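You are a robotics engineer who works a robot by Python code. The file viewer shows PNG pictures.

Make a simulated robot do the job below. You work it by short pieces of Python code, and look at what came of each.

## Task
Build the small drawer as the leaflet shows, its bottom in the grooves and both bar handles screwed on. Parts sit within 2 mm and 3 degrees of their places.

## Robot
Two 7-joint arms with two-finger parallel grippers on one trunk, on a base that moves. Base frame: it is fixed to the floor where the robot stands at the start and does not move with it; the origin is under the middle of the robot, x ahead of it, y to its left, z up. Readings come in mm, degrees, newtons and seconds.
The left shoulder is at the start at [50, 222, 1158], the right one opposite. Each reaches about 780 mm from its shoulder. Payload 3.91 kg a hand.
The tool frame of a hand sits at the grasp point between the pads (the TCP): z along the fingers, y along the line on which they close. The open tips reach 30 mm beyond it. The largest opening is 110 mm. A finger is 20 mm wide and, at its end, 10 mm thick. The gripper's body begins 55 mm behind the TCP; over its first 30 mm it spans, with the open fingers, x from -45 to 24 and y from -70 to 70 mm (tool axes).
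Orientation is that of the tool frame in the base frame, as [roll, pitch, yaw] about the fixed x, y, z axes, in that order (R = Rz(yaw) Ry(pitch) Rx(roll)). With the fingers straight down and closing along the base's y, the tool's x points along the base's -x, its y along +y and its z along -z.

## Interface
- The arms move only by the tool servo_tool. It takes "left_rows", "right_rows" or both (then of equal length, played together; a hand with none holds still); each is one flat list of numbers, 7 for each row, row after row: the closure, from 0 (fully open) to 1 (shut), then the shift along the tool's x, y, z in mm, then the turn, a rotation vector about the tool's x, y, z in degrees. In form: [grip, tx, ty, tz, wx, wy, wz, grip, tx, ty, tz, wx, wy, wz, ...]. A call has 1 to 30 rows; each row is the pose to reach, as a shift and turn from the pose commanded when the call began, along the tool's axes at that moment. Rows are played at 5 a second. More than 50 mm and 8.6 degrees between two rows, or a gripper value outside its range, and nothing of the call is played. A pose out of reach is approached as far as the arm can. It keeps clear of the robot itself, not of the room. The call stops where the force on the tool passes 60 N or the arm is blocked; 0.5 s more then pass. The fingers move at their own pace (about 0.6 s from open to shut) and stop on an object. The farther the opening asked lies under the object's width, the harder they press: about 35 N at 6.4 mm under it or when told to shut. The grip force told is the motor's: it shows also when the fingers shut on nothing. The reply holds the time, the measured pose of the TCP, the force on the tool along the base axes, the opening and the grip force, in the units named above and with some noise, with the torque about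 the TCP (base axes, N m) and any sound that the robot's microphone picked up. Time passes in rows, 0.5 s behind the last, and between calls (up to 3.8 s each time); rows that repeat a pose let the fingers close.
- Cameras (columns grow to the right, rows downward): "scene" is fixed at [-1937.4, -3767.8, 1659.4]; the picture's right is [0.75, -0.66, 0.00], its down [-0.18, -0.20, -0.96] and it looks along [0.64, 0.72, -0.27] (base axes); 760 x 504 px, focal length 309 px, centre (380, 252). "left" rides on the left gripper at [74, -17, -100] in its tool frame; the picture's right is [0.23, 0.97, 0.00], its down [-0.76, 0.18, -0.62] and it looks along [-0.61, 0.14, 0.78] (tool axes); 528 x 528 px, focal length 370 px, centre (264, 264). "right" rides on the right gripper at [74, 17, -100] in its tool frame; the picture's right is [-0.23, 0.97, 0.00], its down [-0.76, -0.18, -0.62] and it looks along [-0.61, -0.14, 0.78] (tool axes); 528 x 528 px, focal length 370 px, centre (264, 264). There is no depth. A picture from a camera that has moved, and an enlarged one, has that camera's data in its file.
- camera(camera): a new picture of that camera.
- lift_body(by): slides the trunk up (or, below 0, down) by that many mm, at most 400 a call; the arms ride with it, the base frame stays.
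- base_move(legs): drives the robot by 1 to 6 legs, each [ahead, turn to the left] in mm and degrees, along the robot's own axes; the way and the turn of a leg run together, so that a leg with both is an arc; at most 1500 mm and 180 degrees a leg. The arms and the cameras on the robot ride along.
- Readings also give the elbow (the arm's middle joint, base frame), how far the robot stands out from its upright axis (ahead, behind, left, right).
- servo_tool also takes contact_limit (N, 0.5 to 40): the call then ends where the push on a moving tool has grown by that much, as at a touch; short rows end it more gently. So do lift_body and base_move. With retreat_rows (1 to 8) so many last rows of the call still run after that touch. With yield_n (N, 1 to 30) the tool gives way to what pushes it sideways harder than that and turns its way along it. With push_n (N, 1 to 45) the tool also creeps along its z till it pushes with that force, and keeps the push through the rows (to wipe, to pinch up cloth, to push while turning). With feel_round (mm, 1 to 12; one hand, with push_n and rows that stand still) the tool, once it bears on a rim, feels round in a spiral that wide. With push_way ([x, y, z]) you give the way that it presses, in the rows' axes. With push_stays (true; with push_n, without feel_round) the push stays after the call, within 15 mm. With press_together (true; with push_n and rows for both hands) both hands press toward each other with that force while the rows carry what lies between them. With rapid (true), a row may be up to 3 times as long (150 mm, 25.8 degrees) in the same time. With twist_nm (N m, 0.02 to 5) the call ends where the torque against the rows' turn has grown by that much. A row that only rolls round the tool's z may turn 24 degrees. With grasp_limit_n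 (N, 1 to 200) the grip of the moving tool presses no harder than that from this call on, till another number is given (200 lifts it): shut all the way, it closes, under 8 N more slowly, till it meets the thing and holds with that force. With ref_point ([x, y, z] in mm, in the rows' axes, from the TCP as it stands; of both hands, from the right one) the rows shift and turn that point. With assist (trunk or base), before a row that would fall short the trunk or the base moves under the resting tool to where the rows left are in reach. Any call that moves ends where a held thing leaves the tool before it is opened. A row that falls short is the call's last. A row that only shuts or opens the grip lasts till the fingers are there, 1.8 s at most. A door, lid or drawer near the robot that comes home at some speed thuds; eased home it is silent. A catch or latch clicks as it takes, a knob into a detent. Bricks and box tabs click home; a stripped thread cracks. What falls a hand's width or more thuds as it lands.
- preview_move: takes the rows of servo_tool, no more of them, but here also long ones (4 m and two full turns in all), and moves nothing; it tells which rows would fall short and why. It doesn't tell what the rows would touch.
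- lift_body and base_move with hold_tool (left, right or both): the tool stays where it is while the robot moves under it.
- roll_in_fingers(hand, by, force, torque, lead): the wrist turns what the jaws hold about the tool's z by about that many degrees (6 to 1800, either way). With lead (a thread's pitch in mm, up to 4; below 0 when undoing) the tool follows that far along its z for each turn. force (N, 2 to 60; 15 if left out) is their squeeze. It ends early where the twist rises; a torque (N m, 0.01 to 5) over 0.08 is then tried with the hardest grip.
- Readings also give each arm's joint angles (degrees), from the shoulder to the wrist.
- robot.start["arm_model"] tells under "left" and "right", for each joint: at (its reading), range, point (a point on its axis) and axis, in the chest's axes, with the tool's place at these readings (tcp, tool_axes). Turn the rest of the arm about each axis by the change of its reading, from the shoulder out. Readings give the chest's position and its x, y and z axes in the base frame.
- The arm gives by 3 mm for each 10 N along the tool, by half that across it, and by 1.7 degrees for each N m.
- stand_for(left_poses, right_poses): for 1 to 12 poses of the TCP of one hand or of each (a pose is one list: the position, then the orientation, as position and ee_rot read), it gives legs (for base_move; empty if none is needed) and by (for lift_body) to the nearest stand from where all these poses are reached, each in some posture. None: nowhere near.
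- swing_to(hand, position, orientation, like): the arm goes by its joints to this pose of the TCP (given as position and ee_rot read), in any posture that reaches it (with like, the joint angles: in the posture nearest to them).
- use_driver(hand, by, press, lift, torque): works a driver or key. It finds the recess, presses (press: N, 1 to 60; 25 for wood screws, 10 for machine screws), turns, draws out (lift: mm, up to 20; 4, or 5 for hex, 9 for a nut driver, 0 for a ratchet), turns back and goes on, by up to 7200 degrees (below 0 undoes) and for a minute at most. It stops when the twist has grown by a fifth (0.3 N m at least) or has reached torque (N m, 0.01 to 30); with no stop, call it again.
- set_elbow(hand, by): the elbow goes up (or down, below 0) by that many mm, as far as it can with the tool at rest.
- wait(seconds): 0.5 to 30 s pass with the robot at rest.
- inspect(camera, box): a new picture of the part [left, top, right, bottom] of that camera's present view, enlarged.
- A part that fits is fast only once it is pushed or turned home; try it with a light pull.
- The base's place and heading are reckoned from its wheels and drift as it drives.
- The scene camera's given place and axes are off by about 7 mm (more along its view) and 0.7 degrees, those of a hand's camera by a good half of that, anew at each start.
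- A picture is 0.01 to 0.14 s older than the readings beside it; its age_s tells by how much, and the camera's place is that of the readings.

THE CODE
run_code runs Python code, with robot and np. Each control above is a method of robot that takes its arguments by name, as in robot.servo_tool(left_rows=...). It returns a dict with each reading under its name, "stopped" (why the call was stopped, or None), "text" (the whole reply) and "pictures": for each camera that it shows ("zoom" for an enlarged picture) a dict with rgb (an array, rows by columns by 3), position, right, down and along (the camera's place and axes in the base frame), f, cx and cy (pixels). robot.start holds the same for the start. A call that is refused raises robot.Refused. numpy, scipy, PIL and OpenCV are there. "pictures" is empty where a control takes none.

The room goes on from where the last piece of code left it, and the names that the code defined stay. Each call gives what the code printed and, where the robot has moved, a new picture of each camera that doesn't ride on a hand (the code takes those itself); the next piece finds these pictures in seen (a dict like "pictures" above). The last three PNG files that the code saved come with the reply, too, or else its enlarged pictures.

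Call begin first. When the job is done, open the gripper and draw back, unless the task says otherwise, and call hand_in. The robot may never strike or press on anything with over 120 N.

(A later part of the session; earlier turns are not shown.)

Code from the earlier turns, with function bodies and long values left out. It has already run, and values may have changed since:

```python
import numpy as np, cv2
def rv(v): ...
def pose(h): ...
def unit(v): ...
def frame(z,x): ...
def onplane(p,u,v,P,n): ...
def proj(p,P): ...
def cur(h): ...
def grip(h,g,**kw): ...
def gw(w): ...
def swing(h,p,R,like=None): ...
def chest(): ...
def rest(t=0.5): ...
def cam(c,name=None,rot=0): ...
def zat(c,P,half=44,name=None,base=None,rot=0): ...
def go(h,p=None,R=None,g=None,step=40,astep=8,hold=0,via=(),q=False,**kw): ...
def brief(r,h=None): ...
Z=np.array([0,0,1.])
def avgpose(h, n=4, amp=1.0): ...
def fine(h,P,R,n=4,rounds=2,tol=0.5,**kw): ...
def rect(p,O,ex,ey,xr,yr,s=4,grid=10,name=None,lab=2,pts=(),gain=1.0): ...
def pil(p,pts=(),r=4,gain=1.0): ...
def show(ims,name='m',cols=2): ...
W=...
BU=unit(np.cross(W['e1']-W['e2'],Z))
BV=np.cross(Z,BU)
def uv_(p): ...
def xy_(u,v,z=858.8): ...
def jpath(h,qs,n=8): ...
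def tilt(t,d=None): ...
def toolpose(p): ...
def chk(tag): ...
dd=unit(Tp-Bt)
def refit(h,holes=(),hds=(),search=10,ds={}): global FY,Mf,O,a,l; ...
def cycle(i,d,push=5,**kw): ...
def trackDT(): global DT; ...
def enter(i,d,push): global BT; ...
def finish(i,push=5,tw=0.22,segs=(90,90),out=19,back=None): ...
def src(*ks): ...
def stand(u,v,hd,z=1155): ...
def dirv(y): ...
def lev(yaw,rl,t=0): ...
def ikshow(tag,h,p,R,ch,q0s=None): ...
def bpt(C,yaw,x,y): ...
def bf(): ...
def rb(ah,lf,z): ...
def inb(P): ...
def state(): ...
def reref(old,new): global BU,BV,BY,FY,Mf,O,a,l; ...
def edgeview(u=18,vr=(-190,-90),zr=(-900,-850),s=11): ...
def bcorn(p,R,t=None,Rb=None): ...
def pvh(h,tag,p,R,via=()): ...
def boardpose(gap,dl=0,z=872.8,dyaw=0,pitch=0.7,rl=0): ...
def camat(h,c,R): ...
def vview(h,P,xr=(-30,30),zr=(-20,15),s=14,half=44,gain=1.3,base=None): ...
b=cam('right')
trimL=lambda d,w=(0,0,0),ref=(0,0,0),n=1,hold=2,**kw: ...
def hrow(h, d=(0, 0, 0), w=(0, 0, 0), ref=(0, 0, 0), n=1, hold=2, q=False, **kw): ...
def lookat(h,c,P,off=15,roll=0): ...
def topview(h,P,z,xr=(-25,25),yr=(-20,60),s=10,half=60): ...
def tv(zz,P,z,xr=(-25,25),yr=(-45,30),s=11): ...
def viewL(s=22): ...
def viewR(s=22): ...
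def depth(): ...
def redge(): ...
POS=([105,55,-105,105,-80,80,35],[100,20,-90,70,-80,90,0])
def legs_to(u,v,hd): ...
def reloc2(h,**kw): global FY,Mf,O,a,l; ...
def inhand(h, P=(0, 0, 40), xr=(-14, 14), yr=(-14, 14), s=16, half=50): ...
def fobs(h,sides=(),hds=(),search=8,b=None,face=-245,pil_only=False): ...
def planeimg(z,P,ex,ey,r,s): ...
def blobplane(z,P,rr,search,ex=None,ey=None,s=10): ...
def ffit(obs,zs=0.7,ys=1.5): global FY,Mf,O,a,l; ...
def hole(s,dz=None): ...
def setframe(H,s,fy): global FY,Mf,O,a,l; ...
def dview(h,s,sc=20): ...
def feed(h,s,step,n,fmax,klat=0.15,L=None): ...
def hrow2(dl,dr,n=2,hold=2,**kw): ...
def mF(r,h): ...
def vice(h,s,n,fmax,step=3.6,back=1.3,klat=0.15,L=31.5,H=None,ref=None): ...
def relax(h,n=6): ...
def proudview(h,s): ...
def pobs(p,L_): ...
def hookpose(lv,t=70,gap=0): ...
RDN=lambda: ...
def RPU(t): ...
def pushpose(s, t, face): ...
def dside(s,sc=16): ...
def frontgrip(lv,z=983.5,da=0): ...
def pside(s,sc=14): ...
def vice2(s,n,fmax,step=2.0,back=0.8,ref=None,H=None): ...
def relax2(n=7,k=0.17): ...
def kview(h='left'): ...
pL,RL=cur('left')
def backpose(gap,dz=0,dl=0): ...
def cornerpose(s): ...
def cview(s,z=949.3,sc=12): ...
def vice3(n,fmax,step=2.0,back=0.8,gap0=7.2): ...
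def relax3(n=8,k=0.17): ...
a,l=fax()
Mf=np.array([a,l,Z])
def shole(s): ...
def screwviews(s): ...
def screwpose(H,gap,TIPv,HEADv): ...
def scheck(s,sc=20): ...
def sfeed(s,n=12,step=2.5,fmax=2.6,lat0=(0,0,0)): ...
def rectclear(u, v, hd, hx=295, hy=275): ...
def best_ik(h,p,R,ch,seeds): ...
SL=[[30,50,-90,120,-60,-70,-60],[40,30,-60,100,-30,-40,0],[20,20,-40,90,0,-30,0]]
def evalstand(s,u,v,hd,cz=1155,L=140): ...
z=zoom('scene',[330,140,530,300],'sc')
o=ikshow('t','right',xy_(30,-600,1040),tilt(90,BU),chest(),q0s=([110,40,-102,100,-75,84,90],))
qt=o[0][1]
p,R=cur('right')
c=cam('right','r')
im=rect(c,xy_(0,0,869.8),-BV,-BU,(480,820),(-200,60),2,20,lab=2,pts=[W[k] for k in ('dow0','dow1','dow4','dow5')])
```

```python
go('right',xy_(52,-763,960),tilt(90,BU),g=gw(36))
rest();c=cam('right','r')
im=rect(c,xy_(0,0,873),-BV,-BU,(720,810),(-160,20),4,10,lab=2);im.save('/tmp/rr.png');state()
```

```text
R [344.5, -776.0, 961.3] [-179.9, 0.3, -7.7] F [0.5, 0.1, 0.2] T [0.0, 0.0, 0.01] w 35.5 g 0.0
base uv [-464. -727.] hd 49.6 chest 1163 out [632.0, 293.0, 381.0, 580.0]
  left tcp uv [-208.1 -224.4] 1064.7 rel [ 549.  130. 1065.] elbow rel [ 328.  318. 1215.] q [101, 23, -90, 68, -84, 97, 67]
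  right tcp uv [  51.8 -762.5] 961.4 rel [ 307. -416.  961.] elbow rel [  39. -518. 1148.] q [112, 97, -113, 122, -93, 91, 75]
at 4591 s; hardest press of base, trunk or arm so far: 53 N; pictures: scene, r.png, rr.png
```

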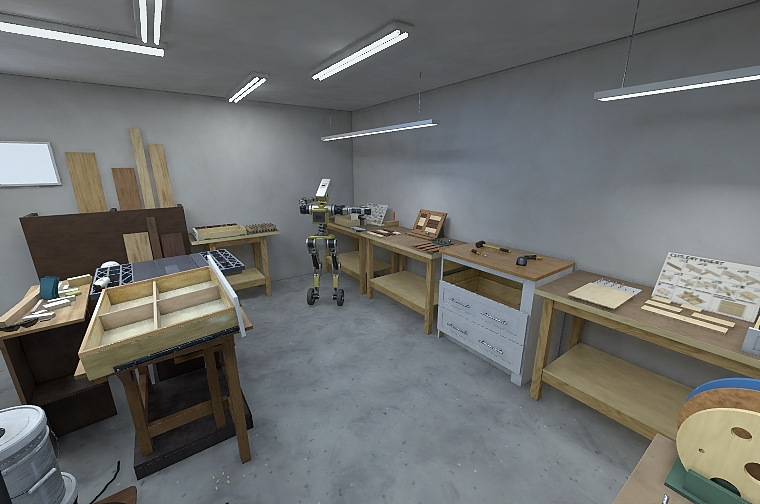

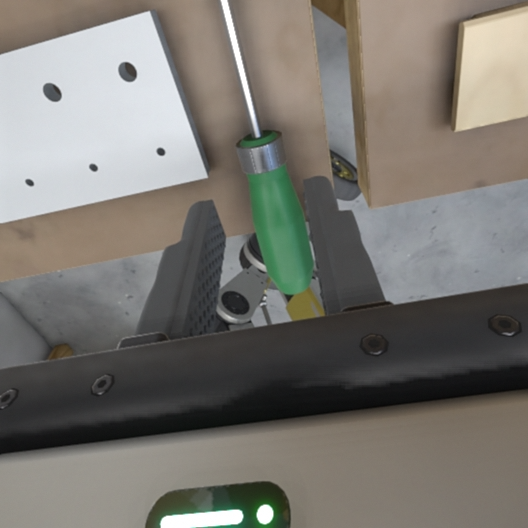

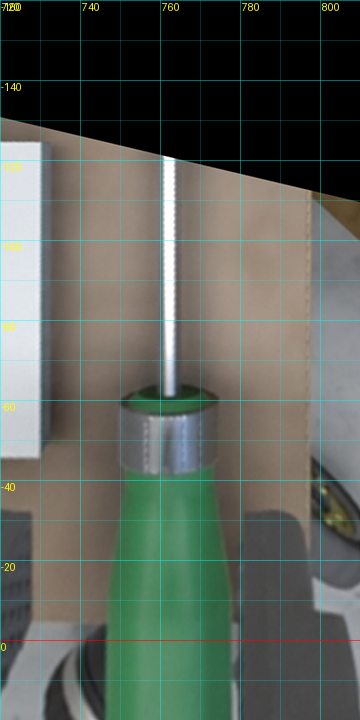

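```python
Rp=tilt(90,BU)
go('right',xy_(53,-762.8,920),Rp,g=gw(37.5),step=20)
fine('right',xy_(53,-762.8,910),Rp)
r=go('right',xy_(53,-762.8,894),Rp,contact_limit=4,step=6)
c1=cam('right')
grip('right',1.0,grasp_limit_n=12);r=grip('right',1.0,grasp_limit_n=200)
brief(rest(1.0),'right')
c2=cam('right');show([c1,c2],'m')
```

```text
R [344.6, -774.5, 920.1] [180.0, 0.2, -7.8] F [-0.2, -0.1, -1.4] T [-0.02, 0.01, -0.02] w 37.5 g 0.1
fine right last err [0.7  0.49 0.3 ] 0.19 deg
R [346.3, -776.2, 893.5] [180.0, 0.1, -7.8] F [-0.5, -0.3, 0.2] T [0.01, -0.02, -0.01] w 37.5 g 0.0
R [346.2, -776.5, 893.6] [180.0, 0.1, -7.8] F [0.8, 0.6, -0.1] T [-0.01, -0.01, 0.04] w 21.6 g 9.5
R [346.2, -776.5, 893.6] [180.0, 0.1, -7.8] F [0.4, 0.1, -0.4] T [-0.01, -0.03, 0.01] w 20.8 g 34.6
R [346.3, -776.5, 893.6] [180.0, 0.1, -7.8] F [-0.6, 0.0, 0.0] T [-0.01, 0.0, -0.01] w 20.8 g 34.4
at 4608 s; hardest press of base, trunk or arm so far: 53 N; pictures: scene, m.png
```

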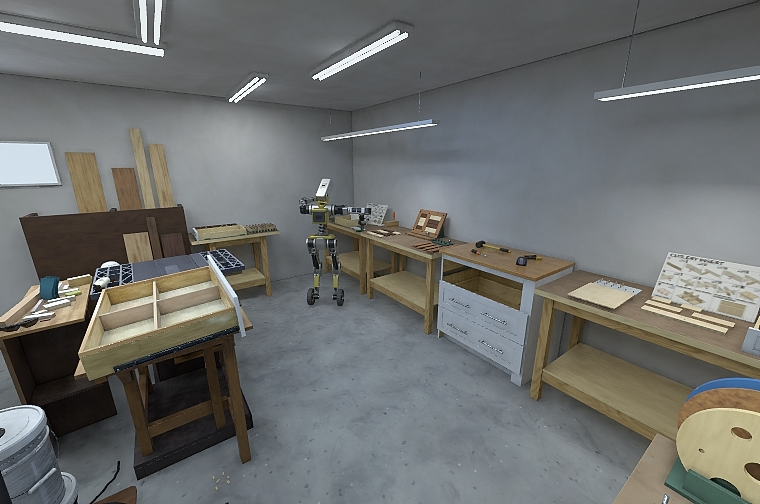

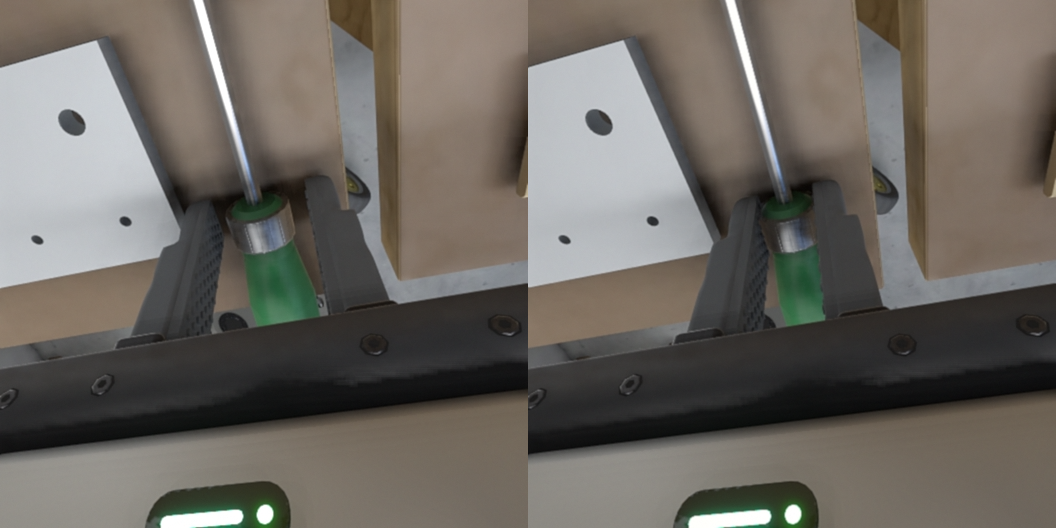

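```python
GD=pose('right')
r=go('right',xy_(53,-762.8,910),Rp,step=8);brief(rest(2.0),'right')
c3=cam('right');show([c2,c3],'m')
```

```text
R [345.4, -776.3, 909.4] [180.0, 0.1, -7.8] F [0.1, 0.1, -1.1] T [0.0, -0.02, -0.01] w 20.8 g 34.1
R [345.5, -776.3, 909.1] [180.0, 0.1, -7.8] F [0.4, -0.4, -1.8] T [0.0, -0.01, 0.04] w 20.8 g 34.7
at 4610 s; hardest press of base, trunk or arm so far: 53 N; pictures: scene, m.png
```

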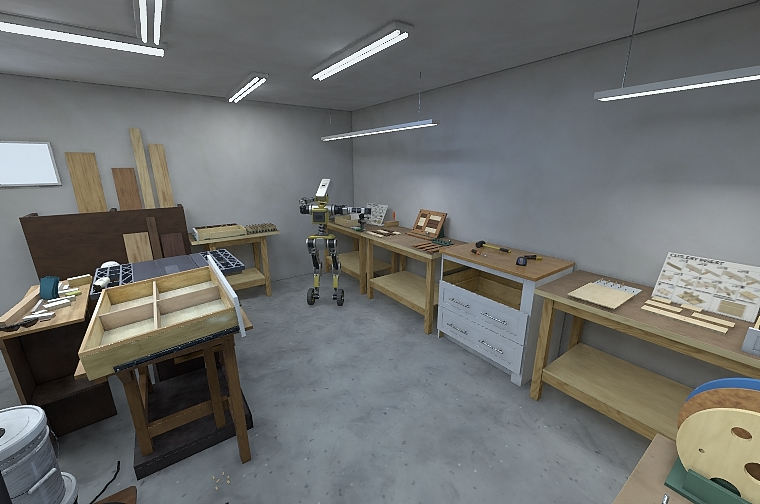

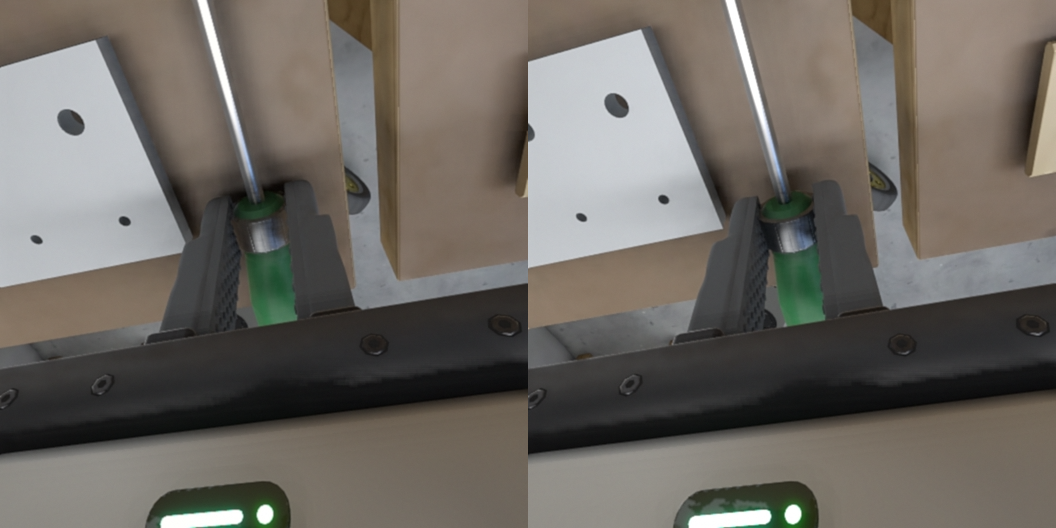

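```python
ch=chest()
for C,yaw in [((0,-480,1030),10),((30,-500,1000),15),((60,-520,1010),20),((0,-450,1030),0),((40,-480,1030),20)]:
    Cc=xy_(*C);d=dirv(yaw)
    ikshow('R %s %d'%(C,yaw),'right',Cc+Z*21,tilt(90,d),ch,q0s=POS[:1])
    ikshow('   L','left',Cc-d*47,lev(yaw,-30),ch,q0s=SL[:1])
ikshow('pre','left',xy_(-130,-430,1060),lev(10,-30),ch,q0s=SL[:1])
```

```text
R (0, -480, 1030) 10 right 
     m27 [ 111.   39. -105.   90.  -74.   88.   88.] elbow uv [  19. -768.] 1244
   L left 
     m30 [ 52.   7. -80. 104. -26. -51. -75.] elbow uv [-462. -351.] 982
R (30, -500, 1000) 15 right 
     m29 [ 108.   44. -107.   90.  -77.   86.   78.] elbow uv [  27. -788.] 1228
   L left 
     m21 [ 47.  -2. -81.  93. -36. -54. -72.] elbow uv [-433. -396.] 964
R (60, -520, 1010) 20 right 
     m27 [ 109.   47. -107.   88.  -77.   88.   68.] elbow uv [  30. -807.] 1227
   L left 
     m10 [ 47. -13. -80.  82. -38. -58. -73.] elbow uv [-398. -439.] 970
R (0, -450, 1030) 0 right 
     m27 [ 110.   33. -106.   82.  -73.   88.   96.] elbow uv [  11. -738.] 1246
   L left 
     m40 [ 59.  17. -81. 103. -22. -33. -69.] elbow uv [-489. -310.] 1015
R (40, -480, 1030) 20 right 
     m26 [ 109.   39. -105.   82.  -75.   89.   70.] elbow uv [  21. -768.] 1239
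   L left 
     m18 [ 50.  -5. -78.  91. -33. -58. -76.] elbow uv [-417. -401.] 976
pre left 
     m20 [ 55.  28. -79. 124. -19. -51. -75.] elbow uv [-545. -293.] 1012
at 4610 s; hardest press of base, trunk or arm so far: 53 N; pictures: none, as the robot has not moved
```

```python
HY=5;HC=xy_(0,-470,1040);hd_=dirv(HY)
o=ikshow('pre','left',HC-hd_*160,lev(HY,-30),chest(),q0s=SL[:1]);qt=o[0][1]
for p,R in jpath('left',[qt],8): print(uv_(p).round(0),round(p[2]),(Mf@R[:,2]).round(2))
r=swing('left',HC-hd_*160,lev(HY,-30),like=qt)
grip('left',gw(50),grasp_limit_n=200);state()
```

```text
pre left 
     m14 [ 50.  28. -83. 130. -26. -53. -75.] elbow uv [-554. -304.] 991
[-157. -294.] 1022 [ 0.26 -0.18 -0.95]
[-123. -371.] 1007 [ 0.46 -0.41 -0.79]
[-104. -439.] 1015 [ 0.61 -0.58 -0.54]
[ -98. -487.] 1037 [ 0.73 -0.63 -0.26]
[-101. -509.] 1060 [ 0.83 -0.55 -0.02]
[-111. -509.] 1072 [ 0.92 -0.37  0.13]
[-130. -497.] 1065 [ 0.98 -0.14  0.13]
[-159. -484.] 1040 [ 1.    0.08 -0.  ]
L [173.1, -471.5, 1039.3] [90.4, -60.1, 87.2] F [0.1, -0.3, -1.2] T [-0.04, 0.0, 0.0] w 110.2 g 0.1
  q [71.3, 26.6, -102.9, 130.0, -28.9, -62.1, -54.7]
L [173.3, -469.7, 1041.4] [90.4, -60.1, 87.2] F [0.0, -0.2, -0.1] T [-0.02, 0.03, 0.0] w 50.0 g 0.1
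base uv [-464. -727.] hd 49.6 chest 1166 out [427.0, 293.0, 399.0, 581.0]
  left tcp uv [-159.3 -482.2] 1041.4 rel [ 384.  -74. 1041.] elbow rel [ 314.  333. 1072.] q [72, 27, -103, 130, -29, -62, -55]
  right tcp uv [  52.5 -762.9] 909.1 rel [ 308. -417.  909.] elbow rel [  41. -520. 1152.] q [108, 96, -120, 120, -98, 80, 75]
at 4615 s; hardest press of base, trunk or arm so far: 53 N; pictures: scene
```

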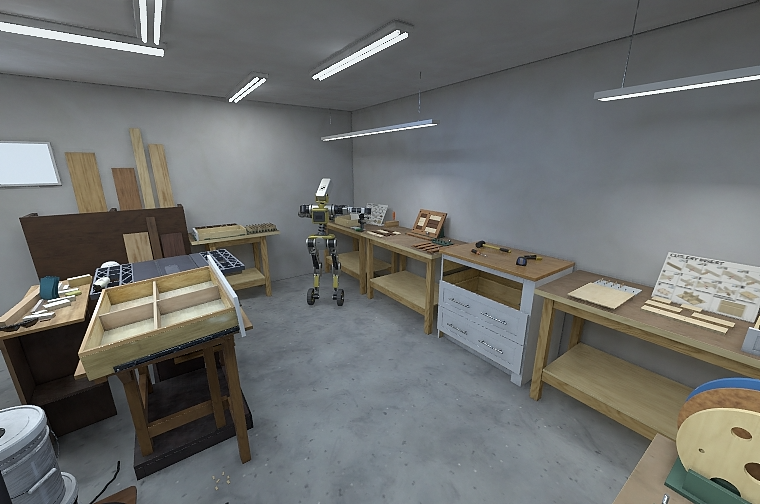

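```python
RH=tilt(90,hd_)
via=[(xy_(50,-720,1000),Rp),(xy_(30,-580,1060),RH)]
pvh('right','ho',HC+Z*20.6,RH,via=via)
r=go('right',HC+Z*20.6,RH,via=via,step=25)
brief(rest(1.0))
cl=cam('left');cr=cam('right')
pr,Rr=pose('right');ax=[pr+Rr@np.array([x,0,20.6]) for x in (-95,-50,0,50,95)]
show([pil(cl,ax),pil(cr,ax)],'m');state()
```

```text
ho : every row is in reach
R [329.4, -480.8, 1058.4] [-179.7, -0.5, -2.6] F [-0.3, 0.0, -0.9] T [0.0, -0.02, -0.05] w 20.8 g 34.4
L [173.3, -469.5, 1041.4] [90.4, -60.1, 87.2] F [0.2, -0.5, -0.4] T [-0.02, 0.01, -0.02] w 50.0 g 0.0
R [329.5, -481.0, 1058.6] [-179.8, -0.5, -2.6] F [-0.4, -0.4, -0.6] T [0.0, -0.05, -0.01] w 20.8 g 34.8
base uv [-464. -727.] hd 49.6 chest 1163 out [552.0, 293.0, 399.0, 457.0]
  left tcp uv [-159.3 -482. ] 1041.4 rel [ 384.  -74. 1041.] elbow rel [ 313.  340. 1072.] q [72, 27, -103, 130, -28, -62, -55]
  right tcp uv [  -3.  -472.5] 1058.6 rel [ 493. -186. 1059.] elbow rel [ 283. -386. 1248.] q [112, 37, -106, 88, -73, 88, 93]
at 4620 s; hardest press of base, trunk or arm so far: 53 N; pictures: scene, m.png
```

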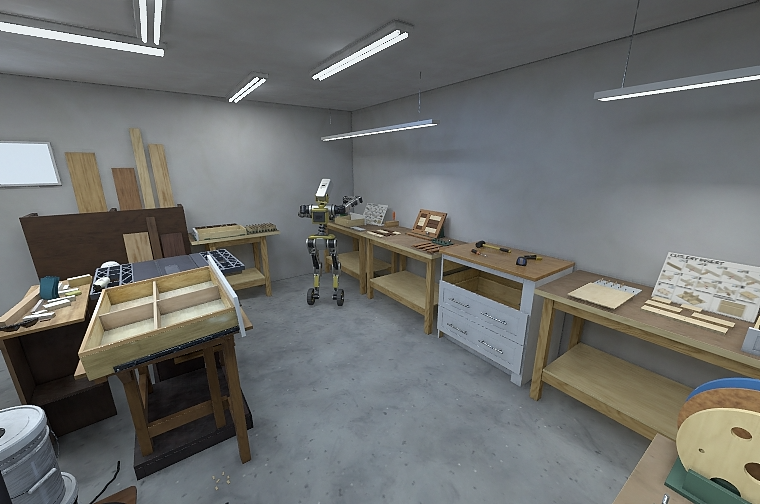

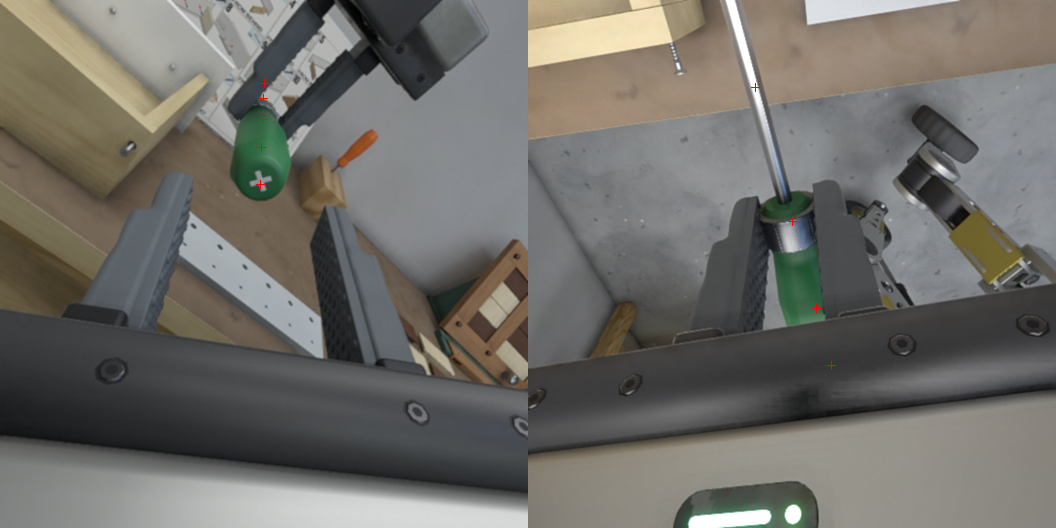

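```python
def drvview(tag):
    rest();b=cam('left');pr,Rr=pose('right')
    zb=zat('left',pr+Rr@np.array([-95,0,20.6]),half=44,base=b);zt=zat('left',pr+Rr@np.array([80,0,20.6]),half=44,base=b)
    return zb,zt,pr,Rr
V1=drvview('a')
go('left',HC-hd_*160,lev(HY,-90))
V2=drvview('b')
ims=[]
for V in (V1,V2):
    pr,Rr=V[2:];ax=[pr+Rr@np.array([x,0,20.6]) for x in (-95,50,95)]
    ims+=[pil(V[0],ax),pil(V[1],ax)]
show(ims,'m')
```

```text
L [173.5, -469.9, 1041.4] [89.7, 0.2, 87.1] F [-0.5, -0.1, 0.4] T [-0.03, 0.02, -0.04] w 50.0 g 0.2
at 4623 s; hardest press of base, trunk or arm so far: 53 N; pictures: scene, m.png
```

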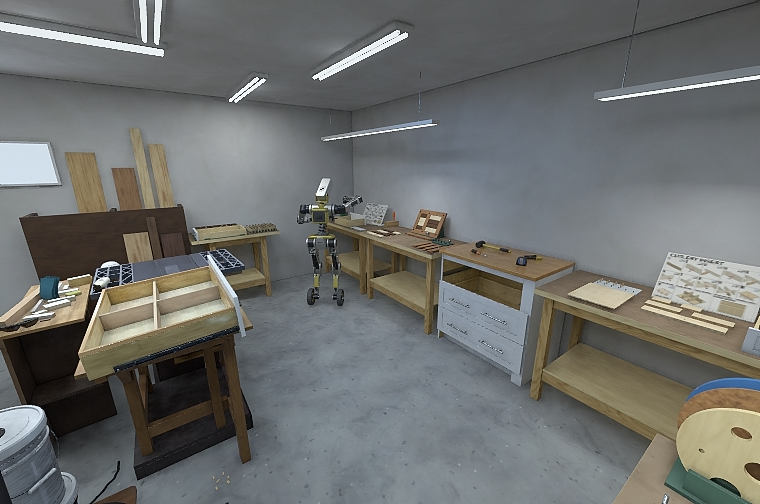

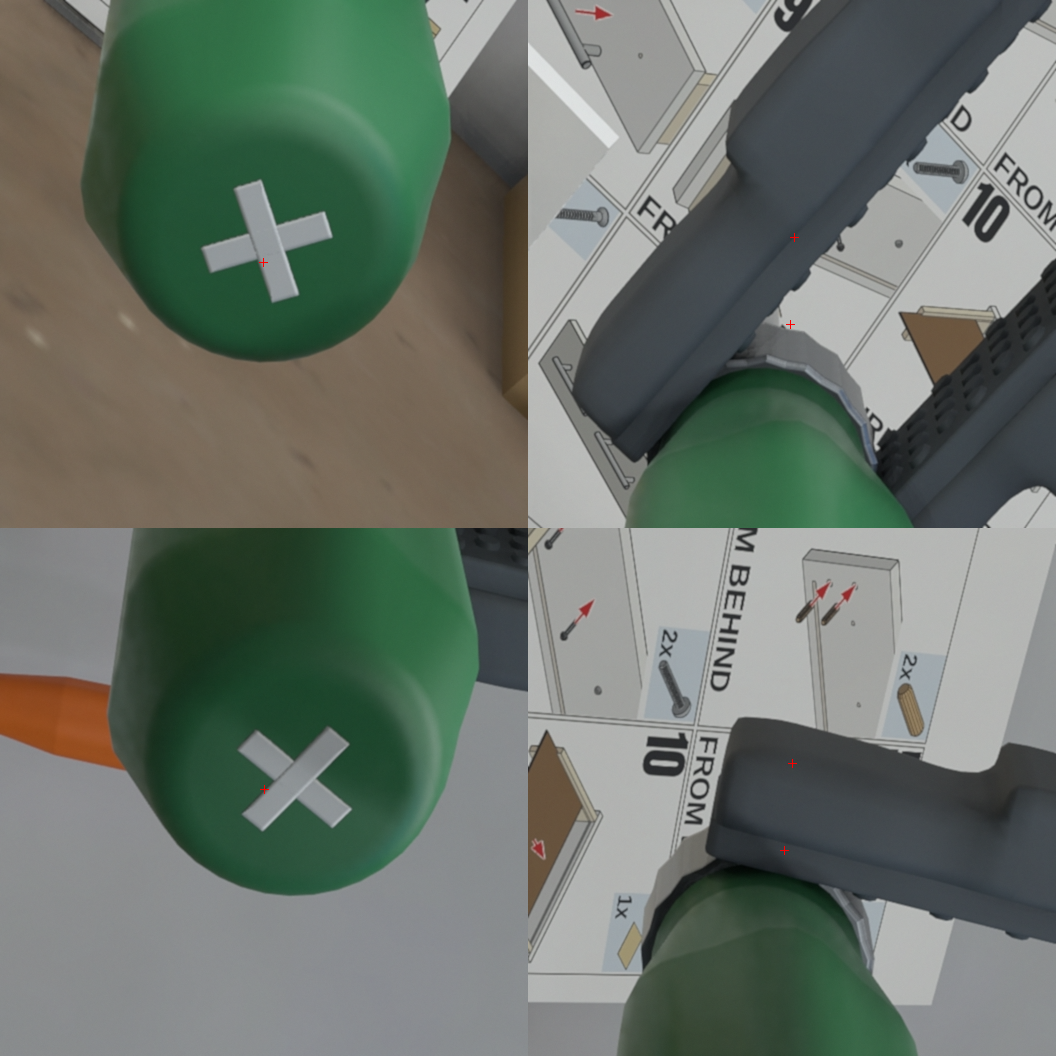

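```python
def tri2(obs):
    A=np.zeros((3,3));b=np.zeros(3)
    for p,u,v in obs:
        d=unit(np.array(p['along'])+np.array(p['right'])*(u-p['cx'])/p['f']+np.array(p['down'])*(v-p['cy'])/p['f']);M=np.eye(3)-np.outer(d,d);A+=M;b+=M@np.array(p['position'])
    return np.linalg.solve(A,b)
Bt=tri2([(V1[0],267,241),(V2[0],297,251)]);pr,Rr=V2[2:];print('butt in right tool',Rr.T@(Bt-pr))
go('left',HC-hd_*150+BV*90-Z*15,lev(HY-10,-90))
V3=drvview('c');c=cam('left')
pr,Rr=V3[2:];ax=[pr+Rr@np.array([x,0,20.6]) for x in (-95,0,50,95)]
show([pil(V3[0],ax),pil(V3[1],ax),pil(c,ax)],'m')
```

```text
butt in right tool [-95.87  -1.61  18.49]
L [196.0, -382.4, 1025.5] [89.9, 0.3, 76.8] F [0.5, -0.3, 0.5] T [0.0, -0.01, -0.01] w 50.0 g 0.0
at 4625 s; hardest press of base, trunk or arm so far: 53 N; pictures: scene, m.png
```

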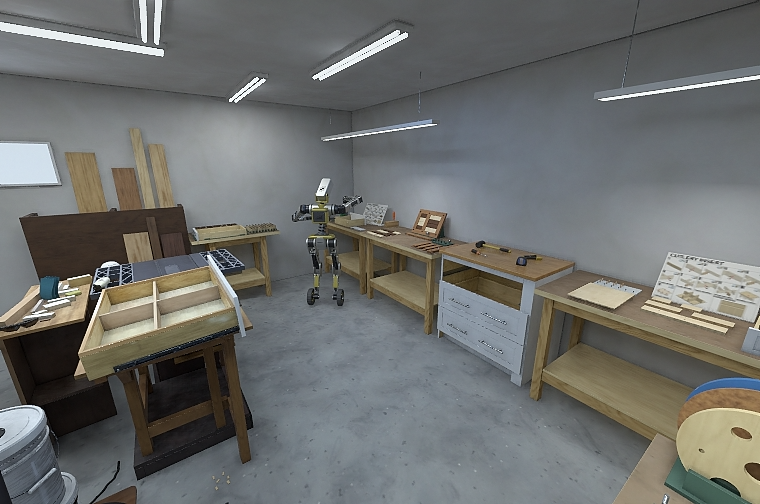

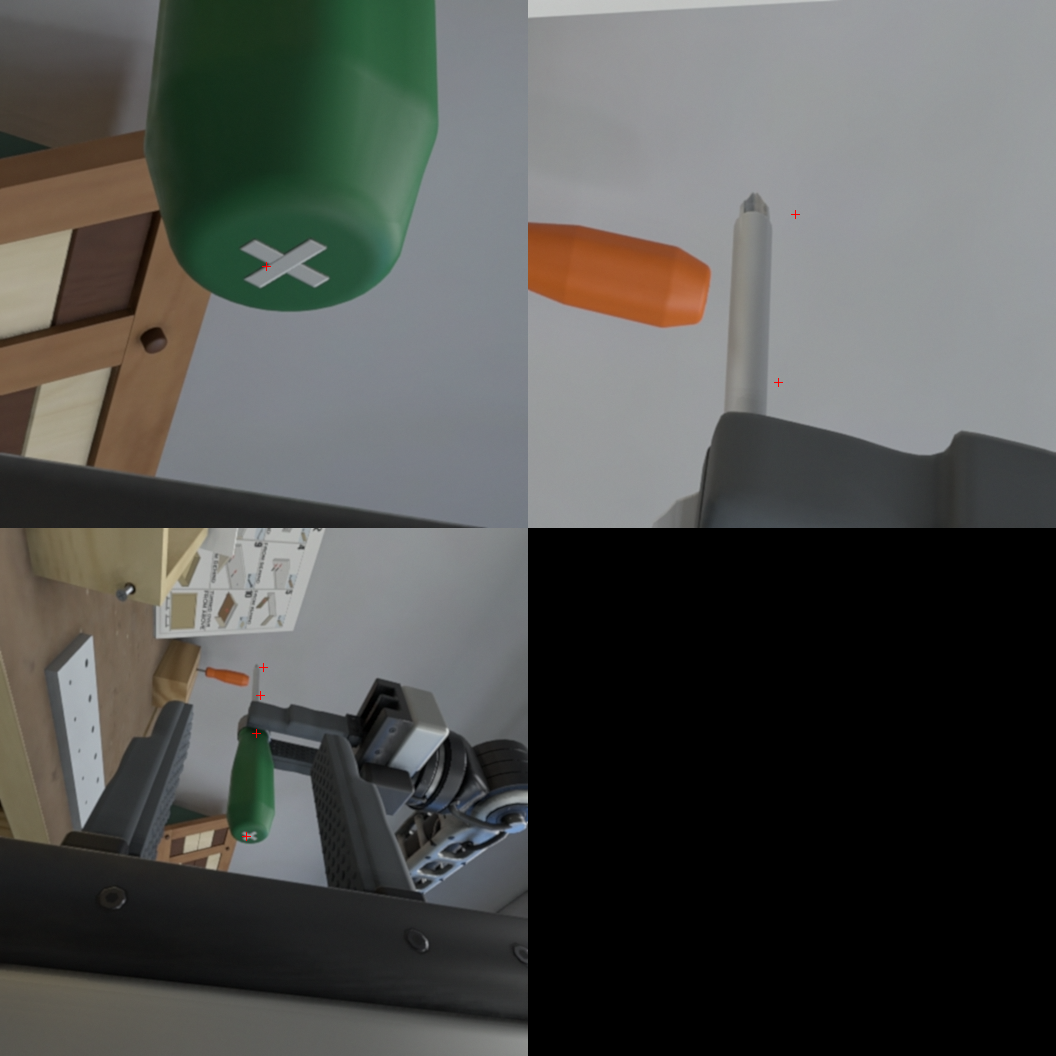

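```python
pr,Rr=V3[2:]
Bt=tri2([(V1[0],267,241),(V2[0],297,251),(V3[0],285,264)]);print('butt in right tool',Rr.T@(Bt-pr))
yy=(Rr.T@(Bt-pr))[1]
B3=onplane(V3[0],285,264,pr+Rr[:,1]*yy,Rr[:,1]);T3=onplane(V3[1],755-528,195,pr+Rr[:,1]*yy,Rr[:,1])
print(Rr.T@(B3-pr),Rr.T@(T3-pr),np.linalg.norm(T3-B3))
# shaft line in the right camera
cr=cam('right');pr2,Rr2=toolpose(cr)
for x,zz in ((20,23.5),(40,24.5),(60,25.5)): print(proj(cr,pr2+Rr2@np.array([x,0,zz])))
im=rect(cr,pr2+Rr2@np.array([0,0,24.5]),Rr2[:,1],-Rr2[:,0],(-20,20),(-80,10),6,5,lab=2);im.save('/tmp/rr.png')
```

```text
butt in right tool [-95.28  -1.47  18.78]
[-95.29  -1.47  19.01] [95.06 -1.47 27.5 ] 190.54259747788873
[249.95 172.54]
[235.01 117.42]
[217.1   51.38]
at 4625 s; hardest press of base, trunk or arm so far: 53 N; pictures: rr.png
```

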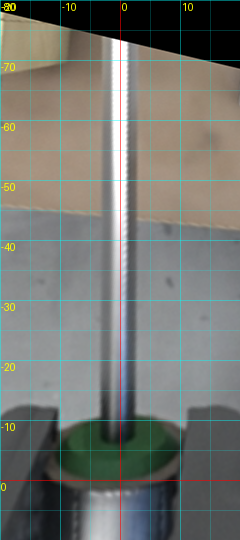

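```python
pr,Rr=avgpose('right',4)
Bt=pr+Rr@np.array([-95.3,-1.4,18.9]);Tt=pr+Rr@np.array([95.1,-1.4,27.5]);dd=unit(Tt-Bt)
RL=frame(dd,unit(Z-dd*dd[2]))@rv([0,0,-30])
go('left',Bt-dd*60,RL,g=gw(46))
fine('left',Bt-dd*40,RL)
pvh('left','in',Bt+dd*50,RL,via=[(Bt+dd*k,RL) for k in (0,20,30,40)])
rest();b=cam('left');z=zat('left',Bt,half=60,base=b);pl_,Rl_=toolpose(z)
show([pil(z,[pl_+Rl_[:,2]*40]),pil(b,[pl_+Rl_[:,2]*k for k in (40,135,230)])],'m')
```

```text
Traceback (most recent call last):
  File "code427", line 1, in <module>
    pr,Rr=avgpose('right',4)
    ^^^^^
ValueError: too many values to unpack (expected 2)
at 4630 s; hardest press of base, trunk or arm so far: 53 N; pictures: scene
```

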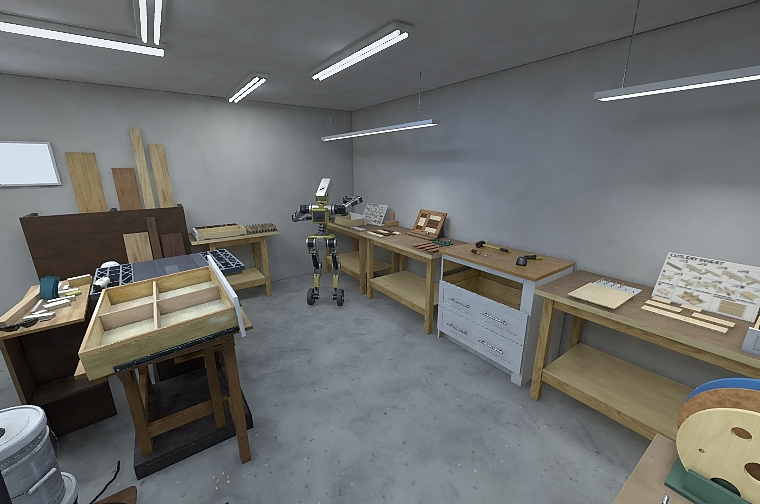

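```python
pr,Rr=avgpose('right',4)[:2]
Bt=pr+Rr@np.array([-95.3,-1.4,18.9]);Tt=pr+Rr@np.array([95.1,-1.4,27.5]);dd=unit(Tt-Bt)
RL=frame(dd,unit(Z-dd*dd[2]))@rv([0,0,-30])
go('left',Bt-dd*60,RL,g=gw(46))
fine('left',Bt-dd*40,RL)
pvh('left','in',Bt+dd*50,RL,via=[(Bt+dd*k,RL) for k in (0,20,30,40)])
rest();b=cam('left');z=zat('left',Bt,half=60,base=b);pl_,Rl_=toolpose(z)
show([pil(z,[pl_+Rl_[:,2]*40]),pil(b,[pl_+Rl_[:,2]*k for k in (40,135,230)])],'m')
```

```text
L [175.7, -470.6, 1042.0] [93.5, -60.1, 84.1] F [0.4, 0.5, -0.1] T [0.03, 0.0, 0.02] w 46.0 g 0.1
fine left last err [ 0.03 -0.05  1.12] 0.42 deg
in : every row is in reach
at 4650 s; hardest press of base, trunk or arm so far: 53 N; pictures: scene, m.png
```

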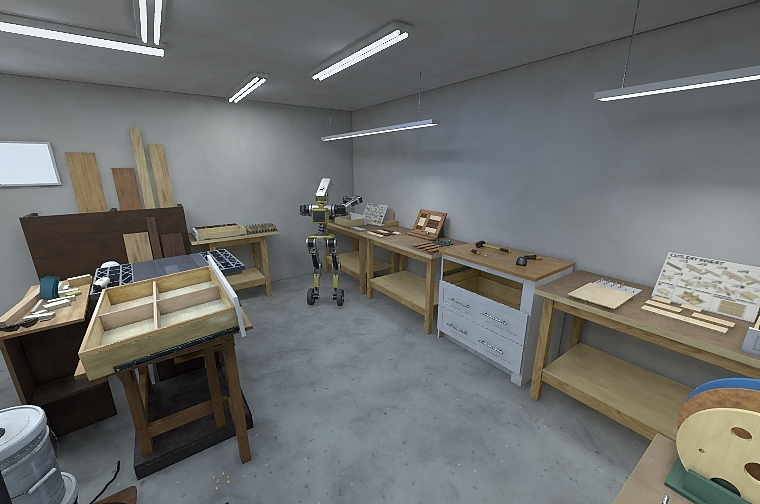

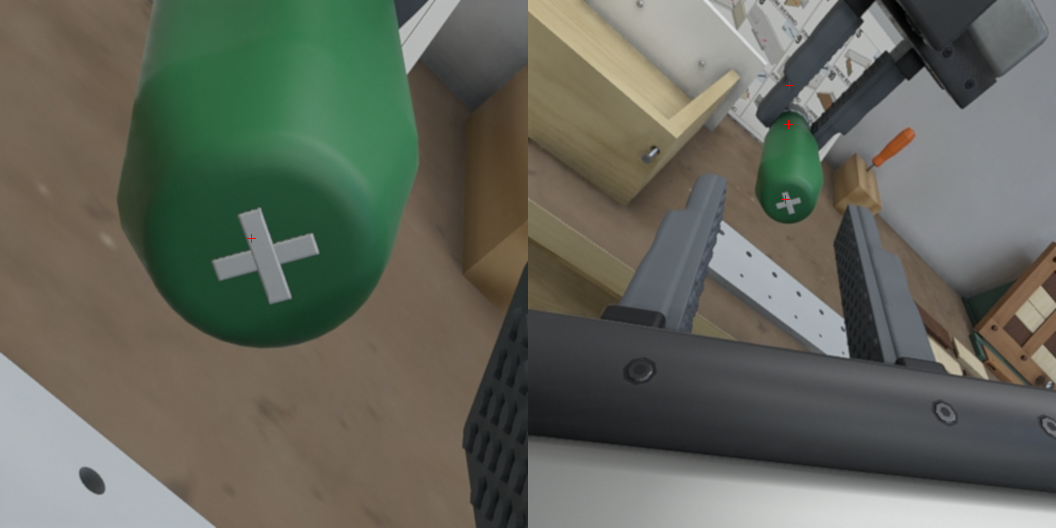

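```python
dz_=(Bt-pl_)@Rl_[:,2];print('butt z',dz_)
f=lambda u,v: Rl_.T@(onplane(z,u,v,pl_+Rl_[:,2]*dz_,Rl_[:,2])-pl_)
print('butt',f(265,256),'pred',Rl_.T@(Bt-pl_))
e=f(316,243)-f(214,269);print('arm angle from y',np.degrees(np.arctan2(-e[0],e[1])));e=f(249,211)-f(280,301);print(np.degrees(np.arctan2(e[1],e[0])))
off=f(265,256)-Rl_.T@(Bt-pl_);off[2]=0
Bt2=Bt+Rl_@off*0.8
r=go('left',Bt2+dd*20,RL,contact_limit=3,step=15)
fine('left',Bt2+dd*30,RL)
r=go('left',Bt2+dd*48,RL,contact_limit=3,step=5)
brief(rest(1.0));show([cam('left'),cam('right')],'m')
```

```text
butt z 38.497557732695775
butt [-0.69  1.52 38.5 ] pred [-1.66  1.47 38.5 ]
arm angle from y -29.47362500767028
-29.86410191377567
L [256.8, -473.2, 1041.2] [93.6, -59.9, 84.6] F [-0.8, 1.1, -0.2] T [0.0, -0.02, -0.03] w 46.0 g 0.0
fine left last err [-1.09  0.33  0.53] 0.33 deg
L [284.6, -476.0, 1038.4] [93.9, -60.1, 83.8] F [-0.3, 0.2, -0.1] T [-0.01, 0.03, -0.02] w 46.0 g 0.1
L [284.3, -475.6, 1038.2] [93.9, -60.1, 83.8] F [0.1, 0.5, 0.0] T [0.02, 0.02, 0.03] w 46.0 g 0.0
R [331.3, -479.3, 1059.7] [-179.8, -0.5, -2.5] F [0.4, -1.1, -0.3] T [-0.01, -0.05, -0.02] w 21.2 g 34.5
at 4666 s; hardest press of base, trunk or arm so far: 53 N; pictures: scene, m.png
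```

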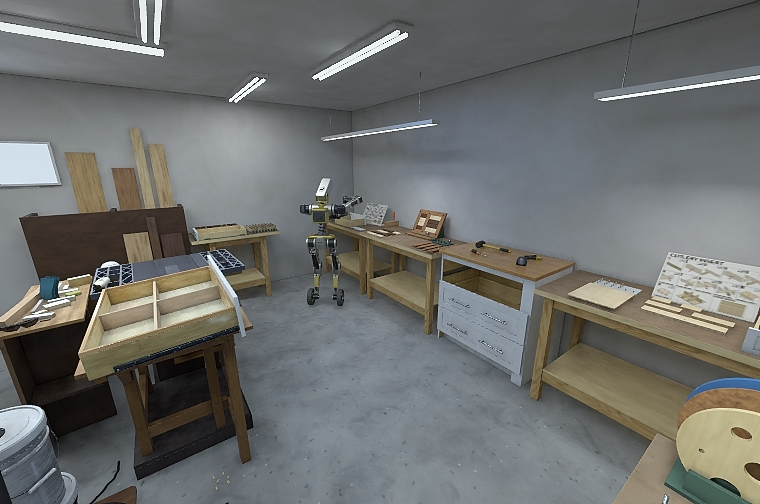

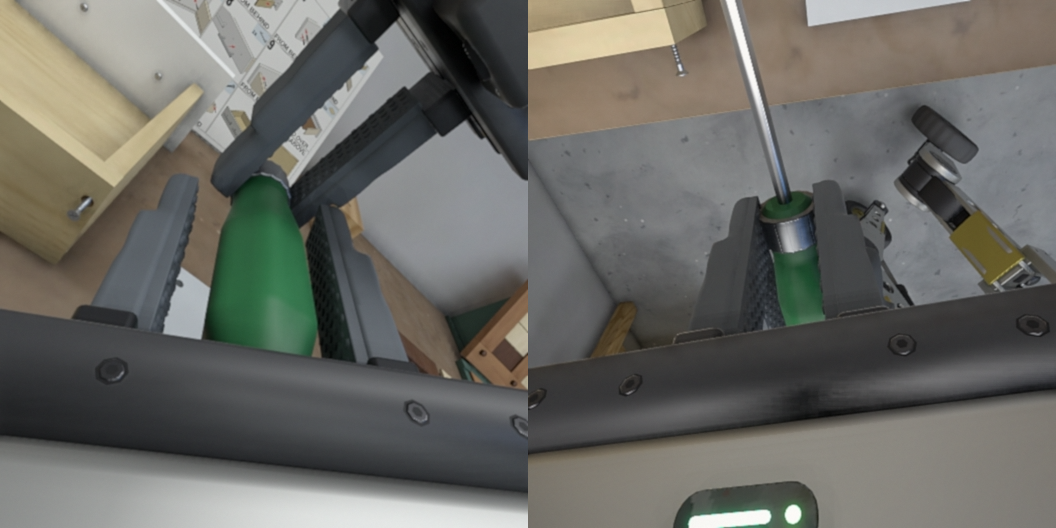

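```python
rest();b=cam('left');pl_,Rl_=toolpose(b);pr,Rr=pose('right')
print('butt',Rl_.T@(pr+Rr@np.array([-95.3,-1.4,18.9])-pl_),'tip',Rl_.T@(pr+Rr@np.array([95.1,-1.4,27.5])-pl_))
im=rect(b,pl_,Rl_[:,1],-Rl_[:,2],(-35,35),(-60,30),6,5,lab=2)
grip('left',1.0,grasp_limit_n=10);r=rest(1.0);brief(r)
b2=cam('left');pl_,Rl_=toolpose(b2);im2=rect(b2,pl_,Rl_[:,1],-Rl_[:,2],(-35,35),(-60,30),6,5,lab=2)
show([im,im2],'m')
```

```text
butt [ -0.18   0.8  -48.22] tip [  0.09  -0.13 142.37]
L [286.8, -475.8, 1038.3] [94.6, -59.6, 83.8] F [1.1, -0.5, 2.5] T [-0.07, -0.01, -0.03] w 27.3 g 8.4
L [286.8, -475.9, 1038.2] [94.5, -59.6, 83.8] F [0.4, -1.2, 4.1] T [-0.06, 0.01, -0.06] w 27.3 g 7.7
R [330.7, -479.4, 1058.9] [-180.0, -0.4, -2.8] F [-2.1, 1.0, -3.0] T [0.1, -0.13, 0.0] w 21.2 g 34.4
at 4670 s; hardest press of base, trunk or arm so far: 53 N; pictures: scene, m.png
```

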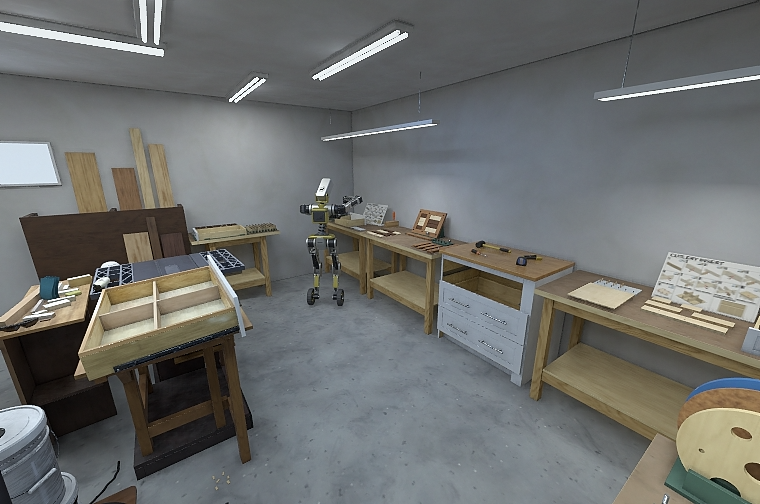

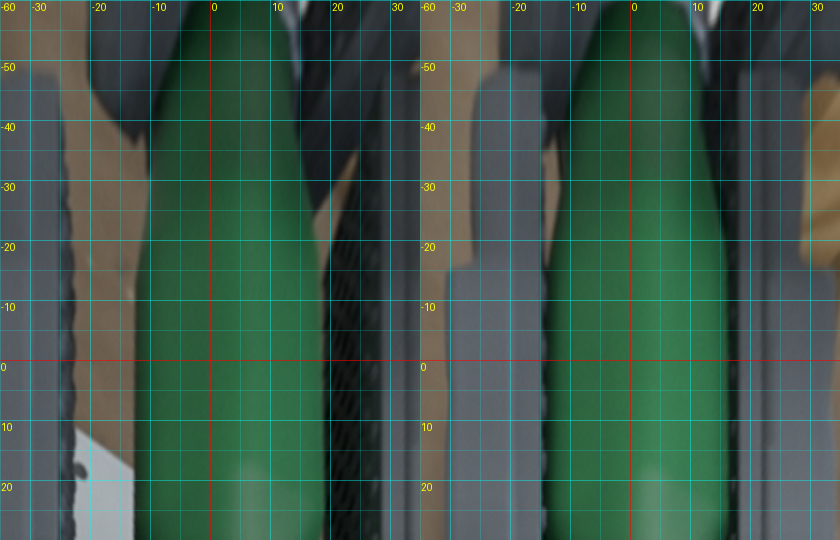

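```python
hrow('left',Z*1.3+np.array([0.2,-0.4,0]));brief(rest(1.0))
grip('left',1.0,grasp_limit_n=18);grip('left',1.0,grasp_limit_n=200);r=rest(1.0);brief(r)
assert 24<r['left_gripper_width']<28 and r['left_grasp_force']>30
grip('right',gw(50));brief(rest(1.0))
p,R=cur('right');go('right',p+Z*60+hd_*20,R)
rest();b=cam('left');pl_,Rl_=toolpose(b);z=zat('left',pl_+Rl_[:,2]*142,half=44,base=b);pl_,Rl_=toolpose(z)
show([pil(b),pil(z,[pl_+Rl_[:,2]*k for k in (100,142)])],'m')
```

```text
L [287.0, -476.0, 1038.5] [94.5, -59.6, 83.8] F [0.6, -1.1, 1.3] T [-0.09, 0.01, 0.0] w 27.3 g 7.8
L [286.9, -476.0, 1038.5] [94.6, -59.6, 83.8] F [0.0, -0.9, 2.0] T [-0.12, 0.0, -0.01] w 27.3 g 8.6
R [330.8, -479.4, 1059.2] [-179.9, -0.3, -2.7] F [-0.5, 1.1, -3.5] T [0.11, -0.09, -0.02] w 21.2 g 34.6
L [287.0, -476.1, 1038.8] [94.5, -59.7, 83.7] F [0.1, -0.6, 0.3] T [-0.07, 0.0, -0.02] w 27.5 g 17.2
L [287.0, -476.0, 1038.6] [94.2, -59.6, 84.1] F [0.3, 0.1, 1.7] T [-0.15, 0.09, 0.0] w 26.8 g 34.3
L [287.0, -476.1, 1038.8] [94.2, -59.6, 84.1] F [0.0, 0.2, 1.2] T [-0.18, 0.09, 0.05] w 26.8 g 33.5
R [330.9, -479.5, 1059.5] [-179.9, -0.4, -2.6] F [0.1, -0.6, -2.6] T [0.18, -0.15, 0.07] w 21.2 g 34.3
R [330.3, -479.9, 1060.6] [179.8, 0.0, -2.6] F [-0.4, 0.2, -0.9] T [0.0, 0.03, -0.02] w 49.7 g 0.0
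L [287.1, -476.1, 1038.5] [94.0, -60.0, 84.1] F [-0.4, 1.1, 0.1] T [0.0, 0.0, 0.07] w 26.8 g 33.8
R [330.3, -479.9, 1060.4] [179.8, 0.0, -2.6] F [0.2, 0.3, 0.6] T [0.0, -0.02, 0.02] w 49.7 g 0.1
R [349.5, -480.1, 1121.4] [179.8, 0.0, -2.6] F [0.4, 0.4, 0.3] T [0.03, -0.01, -0.01] w 49.7 g 0.0
at 4677 s; hardest press of base, trunk or arm so far: 53 N; pictures: scene, m.png
```

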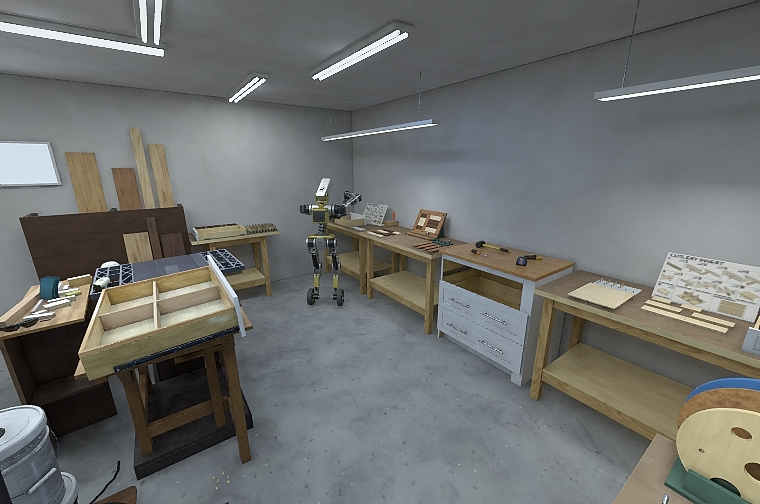

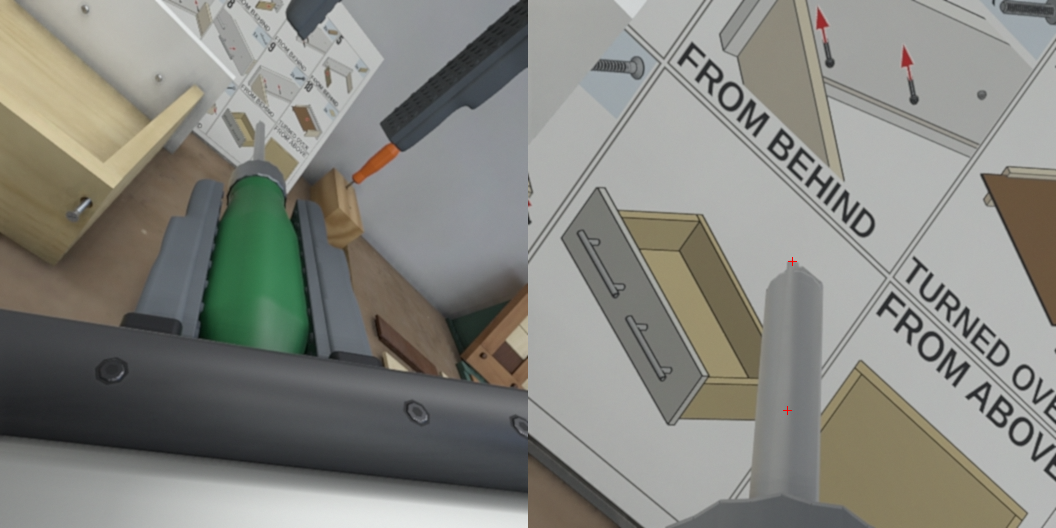

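```python
DL=np.array([-0.5,0.3,142.0]);ZL0=z
go('left',xy_(-150,-415,935),tilt(0),via=[(xy_(-140,-440,1020),lev(0,-20))])
go('right',xy_(85,-415,1030),tilt(90),g=gw(70))
rest();c=cam('right');H=shole(-1)
Hz=lambda z:np.array([H[0],H[1],z])
im1=rect(c,Hz(949.3),-l,-a,(-40,40),(-50,30),6,5,lab=2);im2=rect(c,H,-l,-a,(-40,40),(-50,30),6,5,lab=2)
cl=cam('left');show([im1,im2,pil(c,[H]),pil(cl,[H,H-a*17])],'m');state()
```

```text
L [188.4, -401.3, 937.8] [-59.5, -90.0, -128.4] F [0.5, 0.2, 0.6] T [-0.01, 0.05, -0.03] w 26.8 g 34.1
R [422.8, -436.9, 1030.8] [-179.8, -0.1, -7.2] F [0.2, -0.2, -0.2] T [0.01, -0.02, 0.03] w 69.9 g 0.0
base uv [-464. -727.] hd 49.6 chest 1164 out [647.0, 293.0, 434.0, 397.0]
  left tcp uv [-153.  -412.6] 938.1 rel [441. -33. 938.] elbow rel [ 297.  366. 1069.] q [71, 32, -115, 110, -58, -45, -53]
  right tcp uv [  83.5 -416.7] 1030.6 rel [ 591. -216. 1031.] elbow rel [ 322. -332. 1225.] q [104, 24, -107, 53, -73, 88, 76]
at 4680 s; hardest press of base, trunk or arm so far: 53 N; pictures: scene, m.png
```

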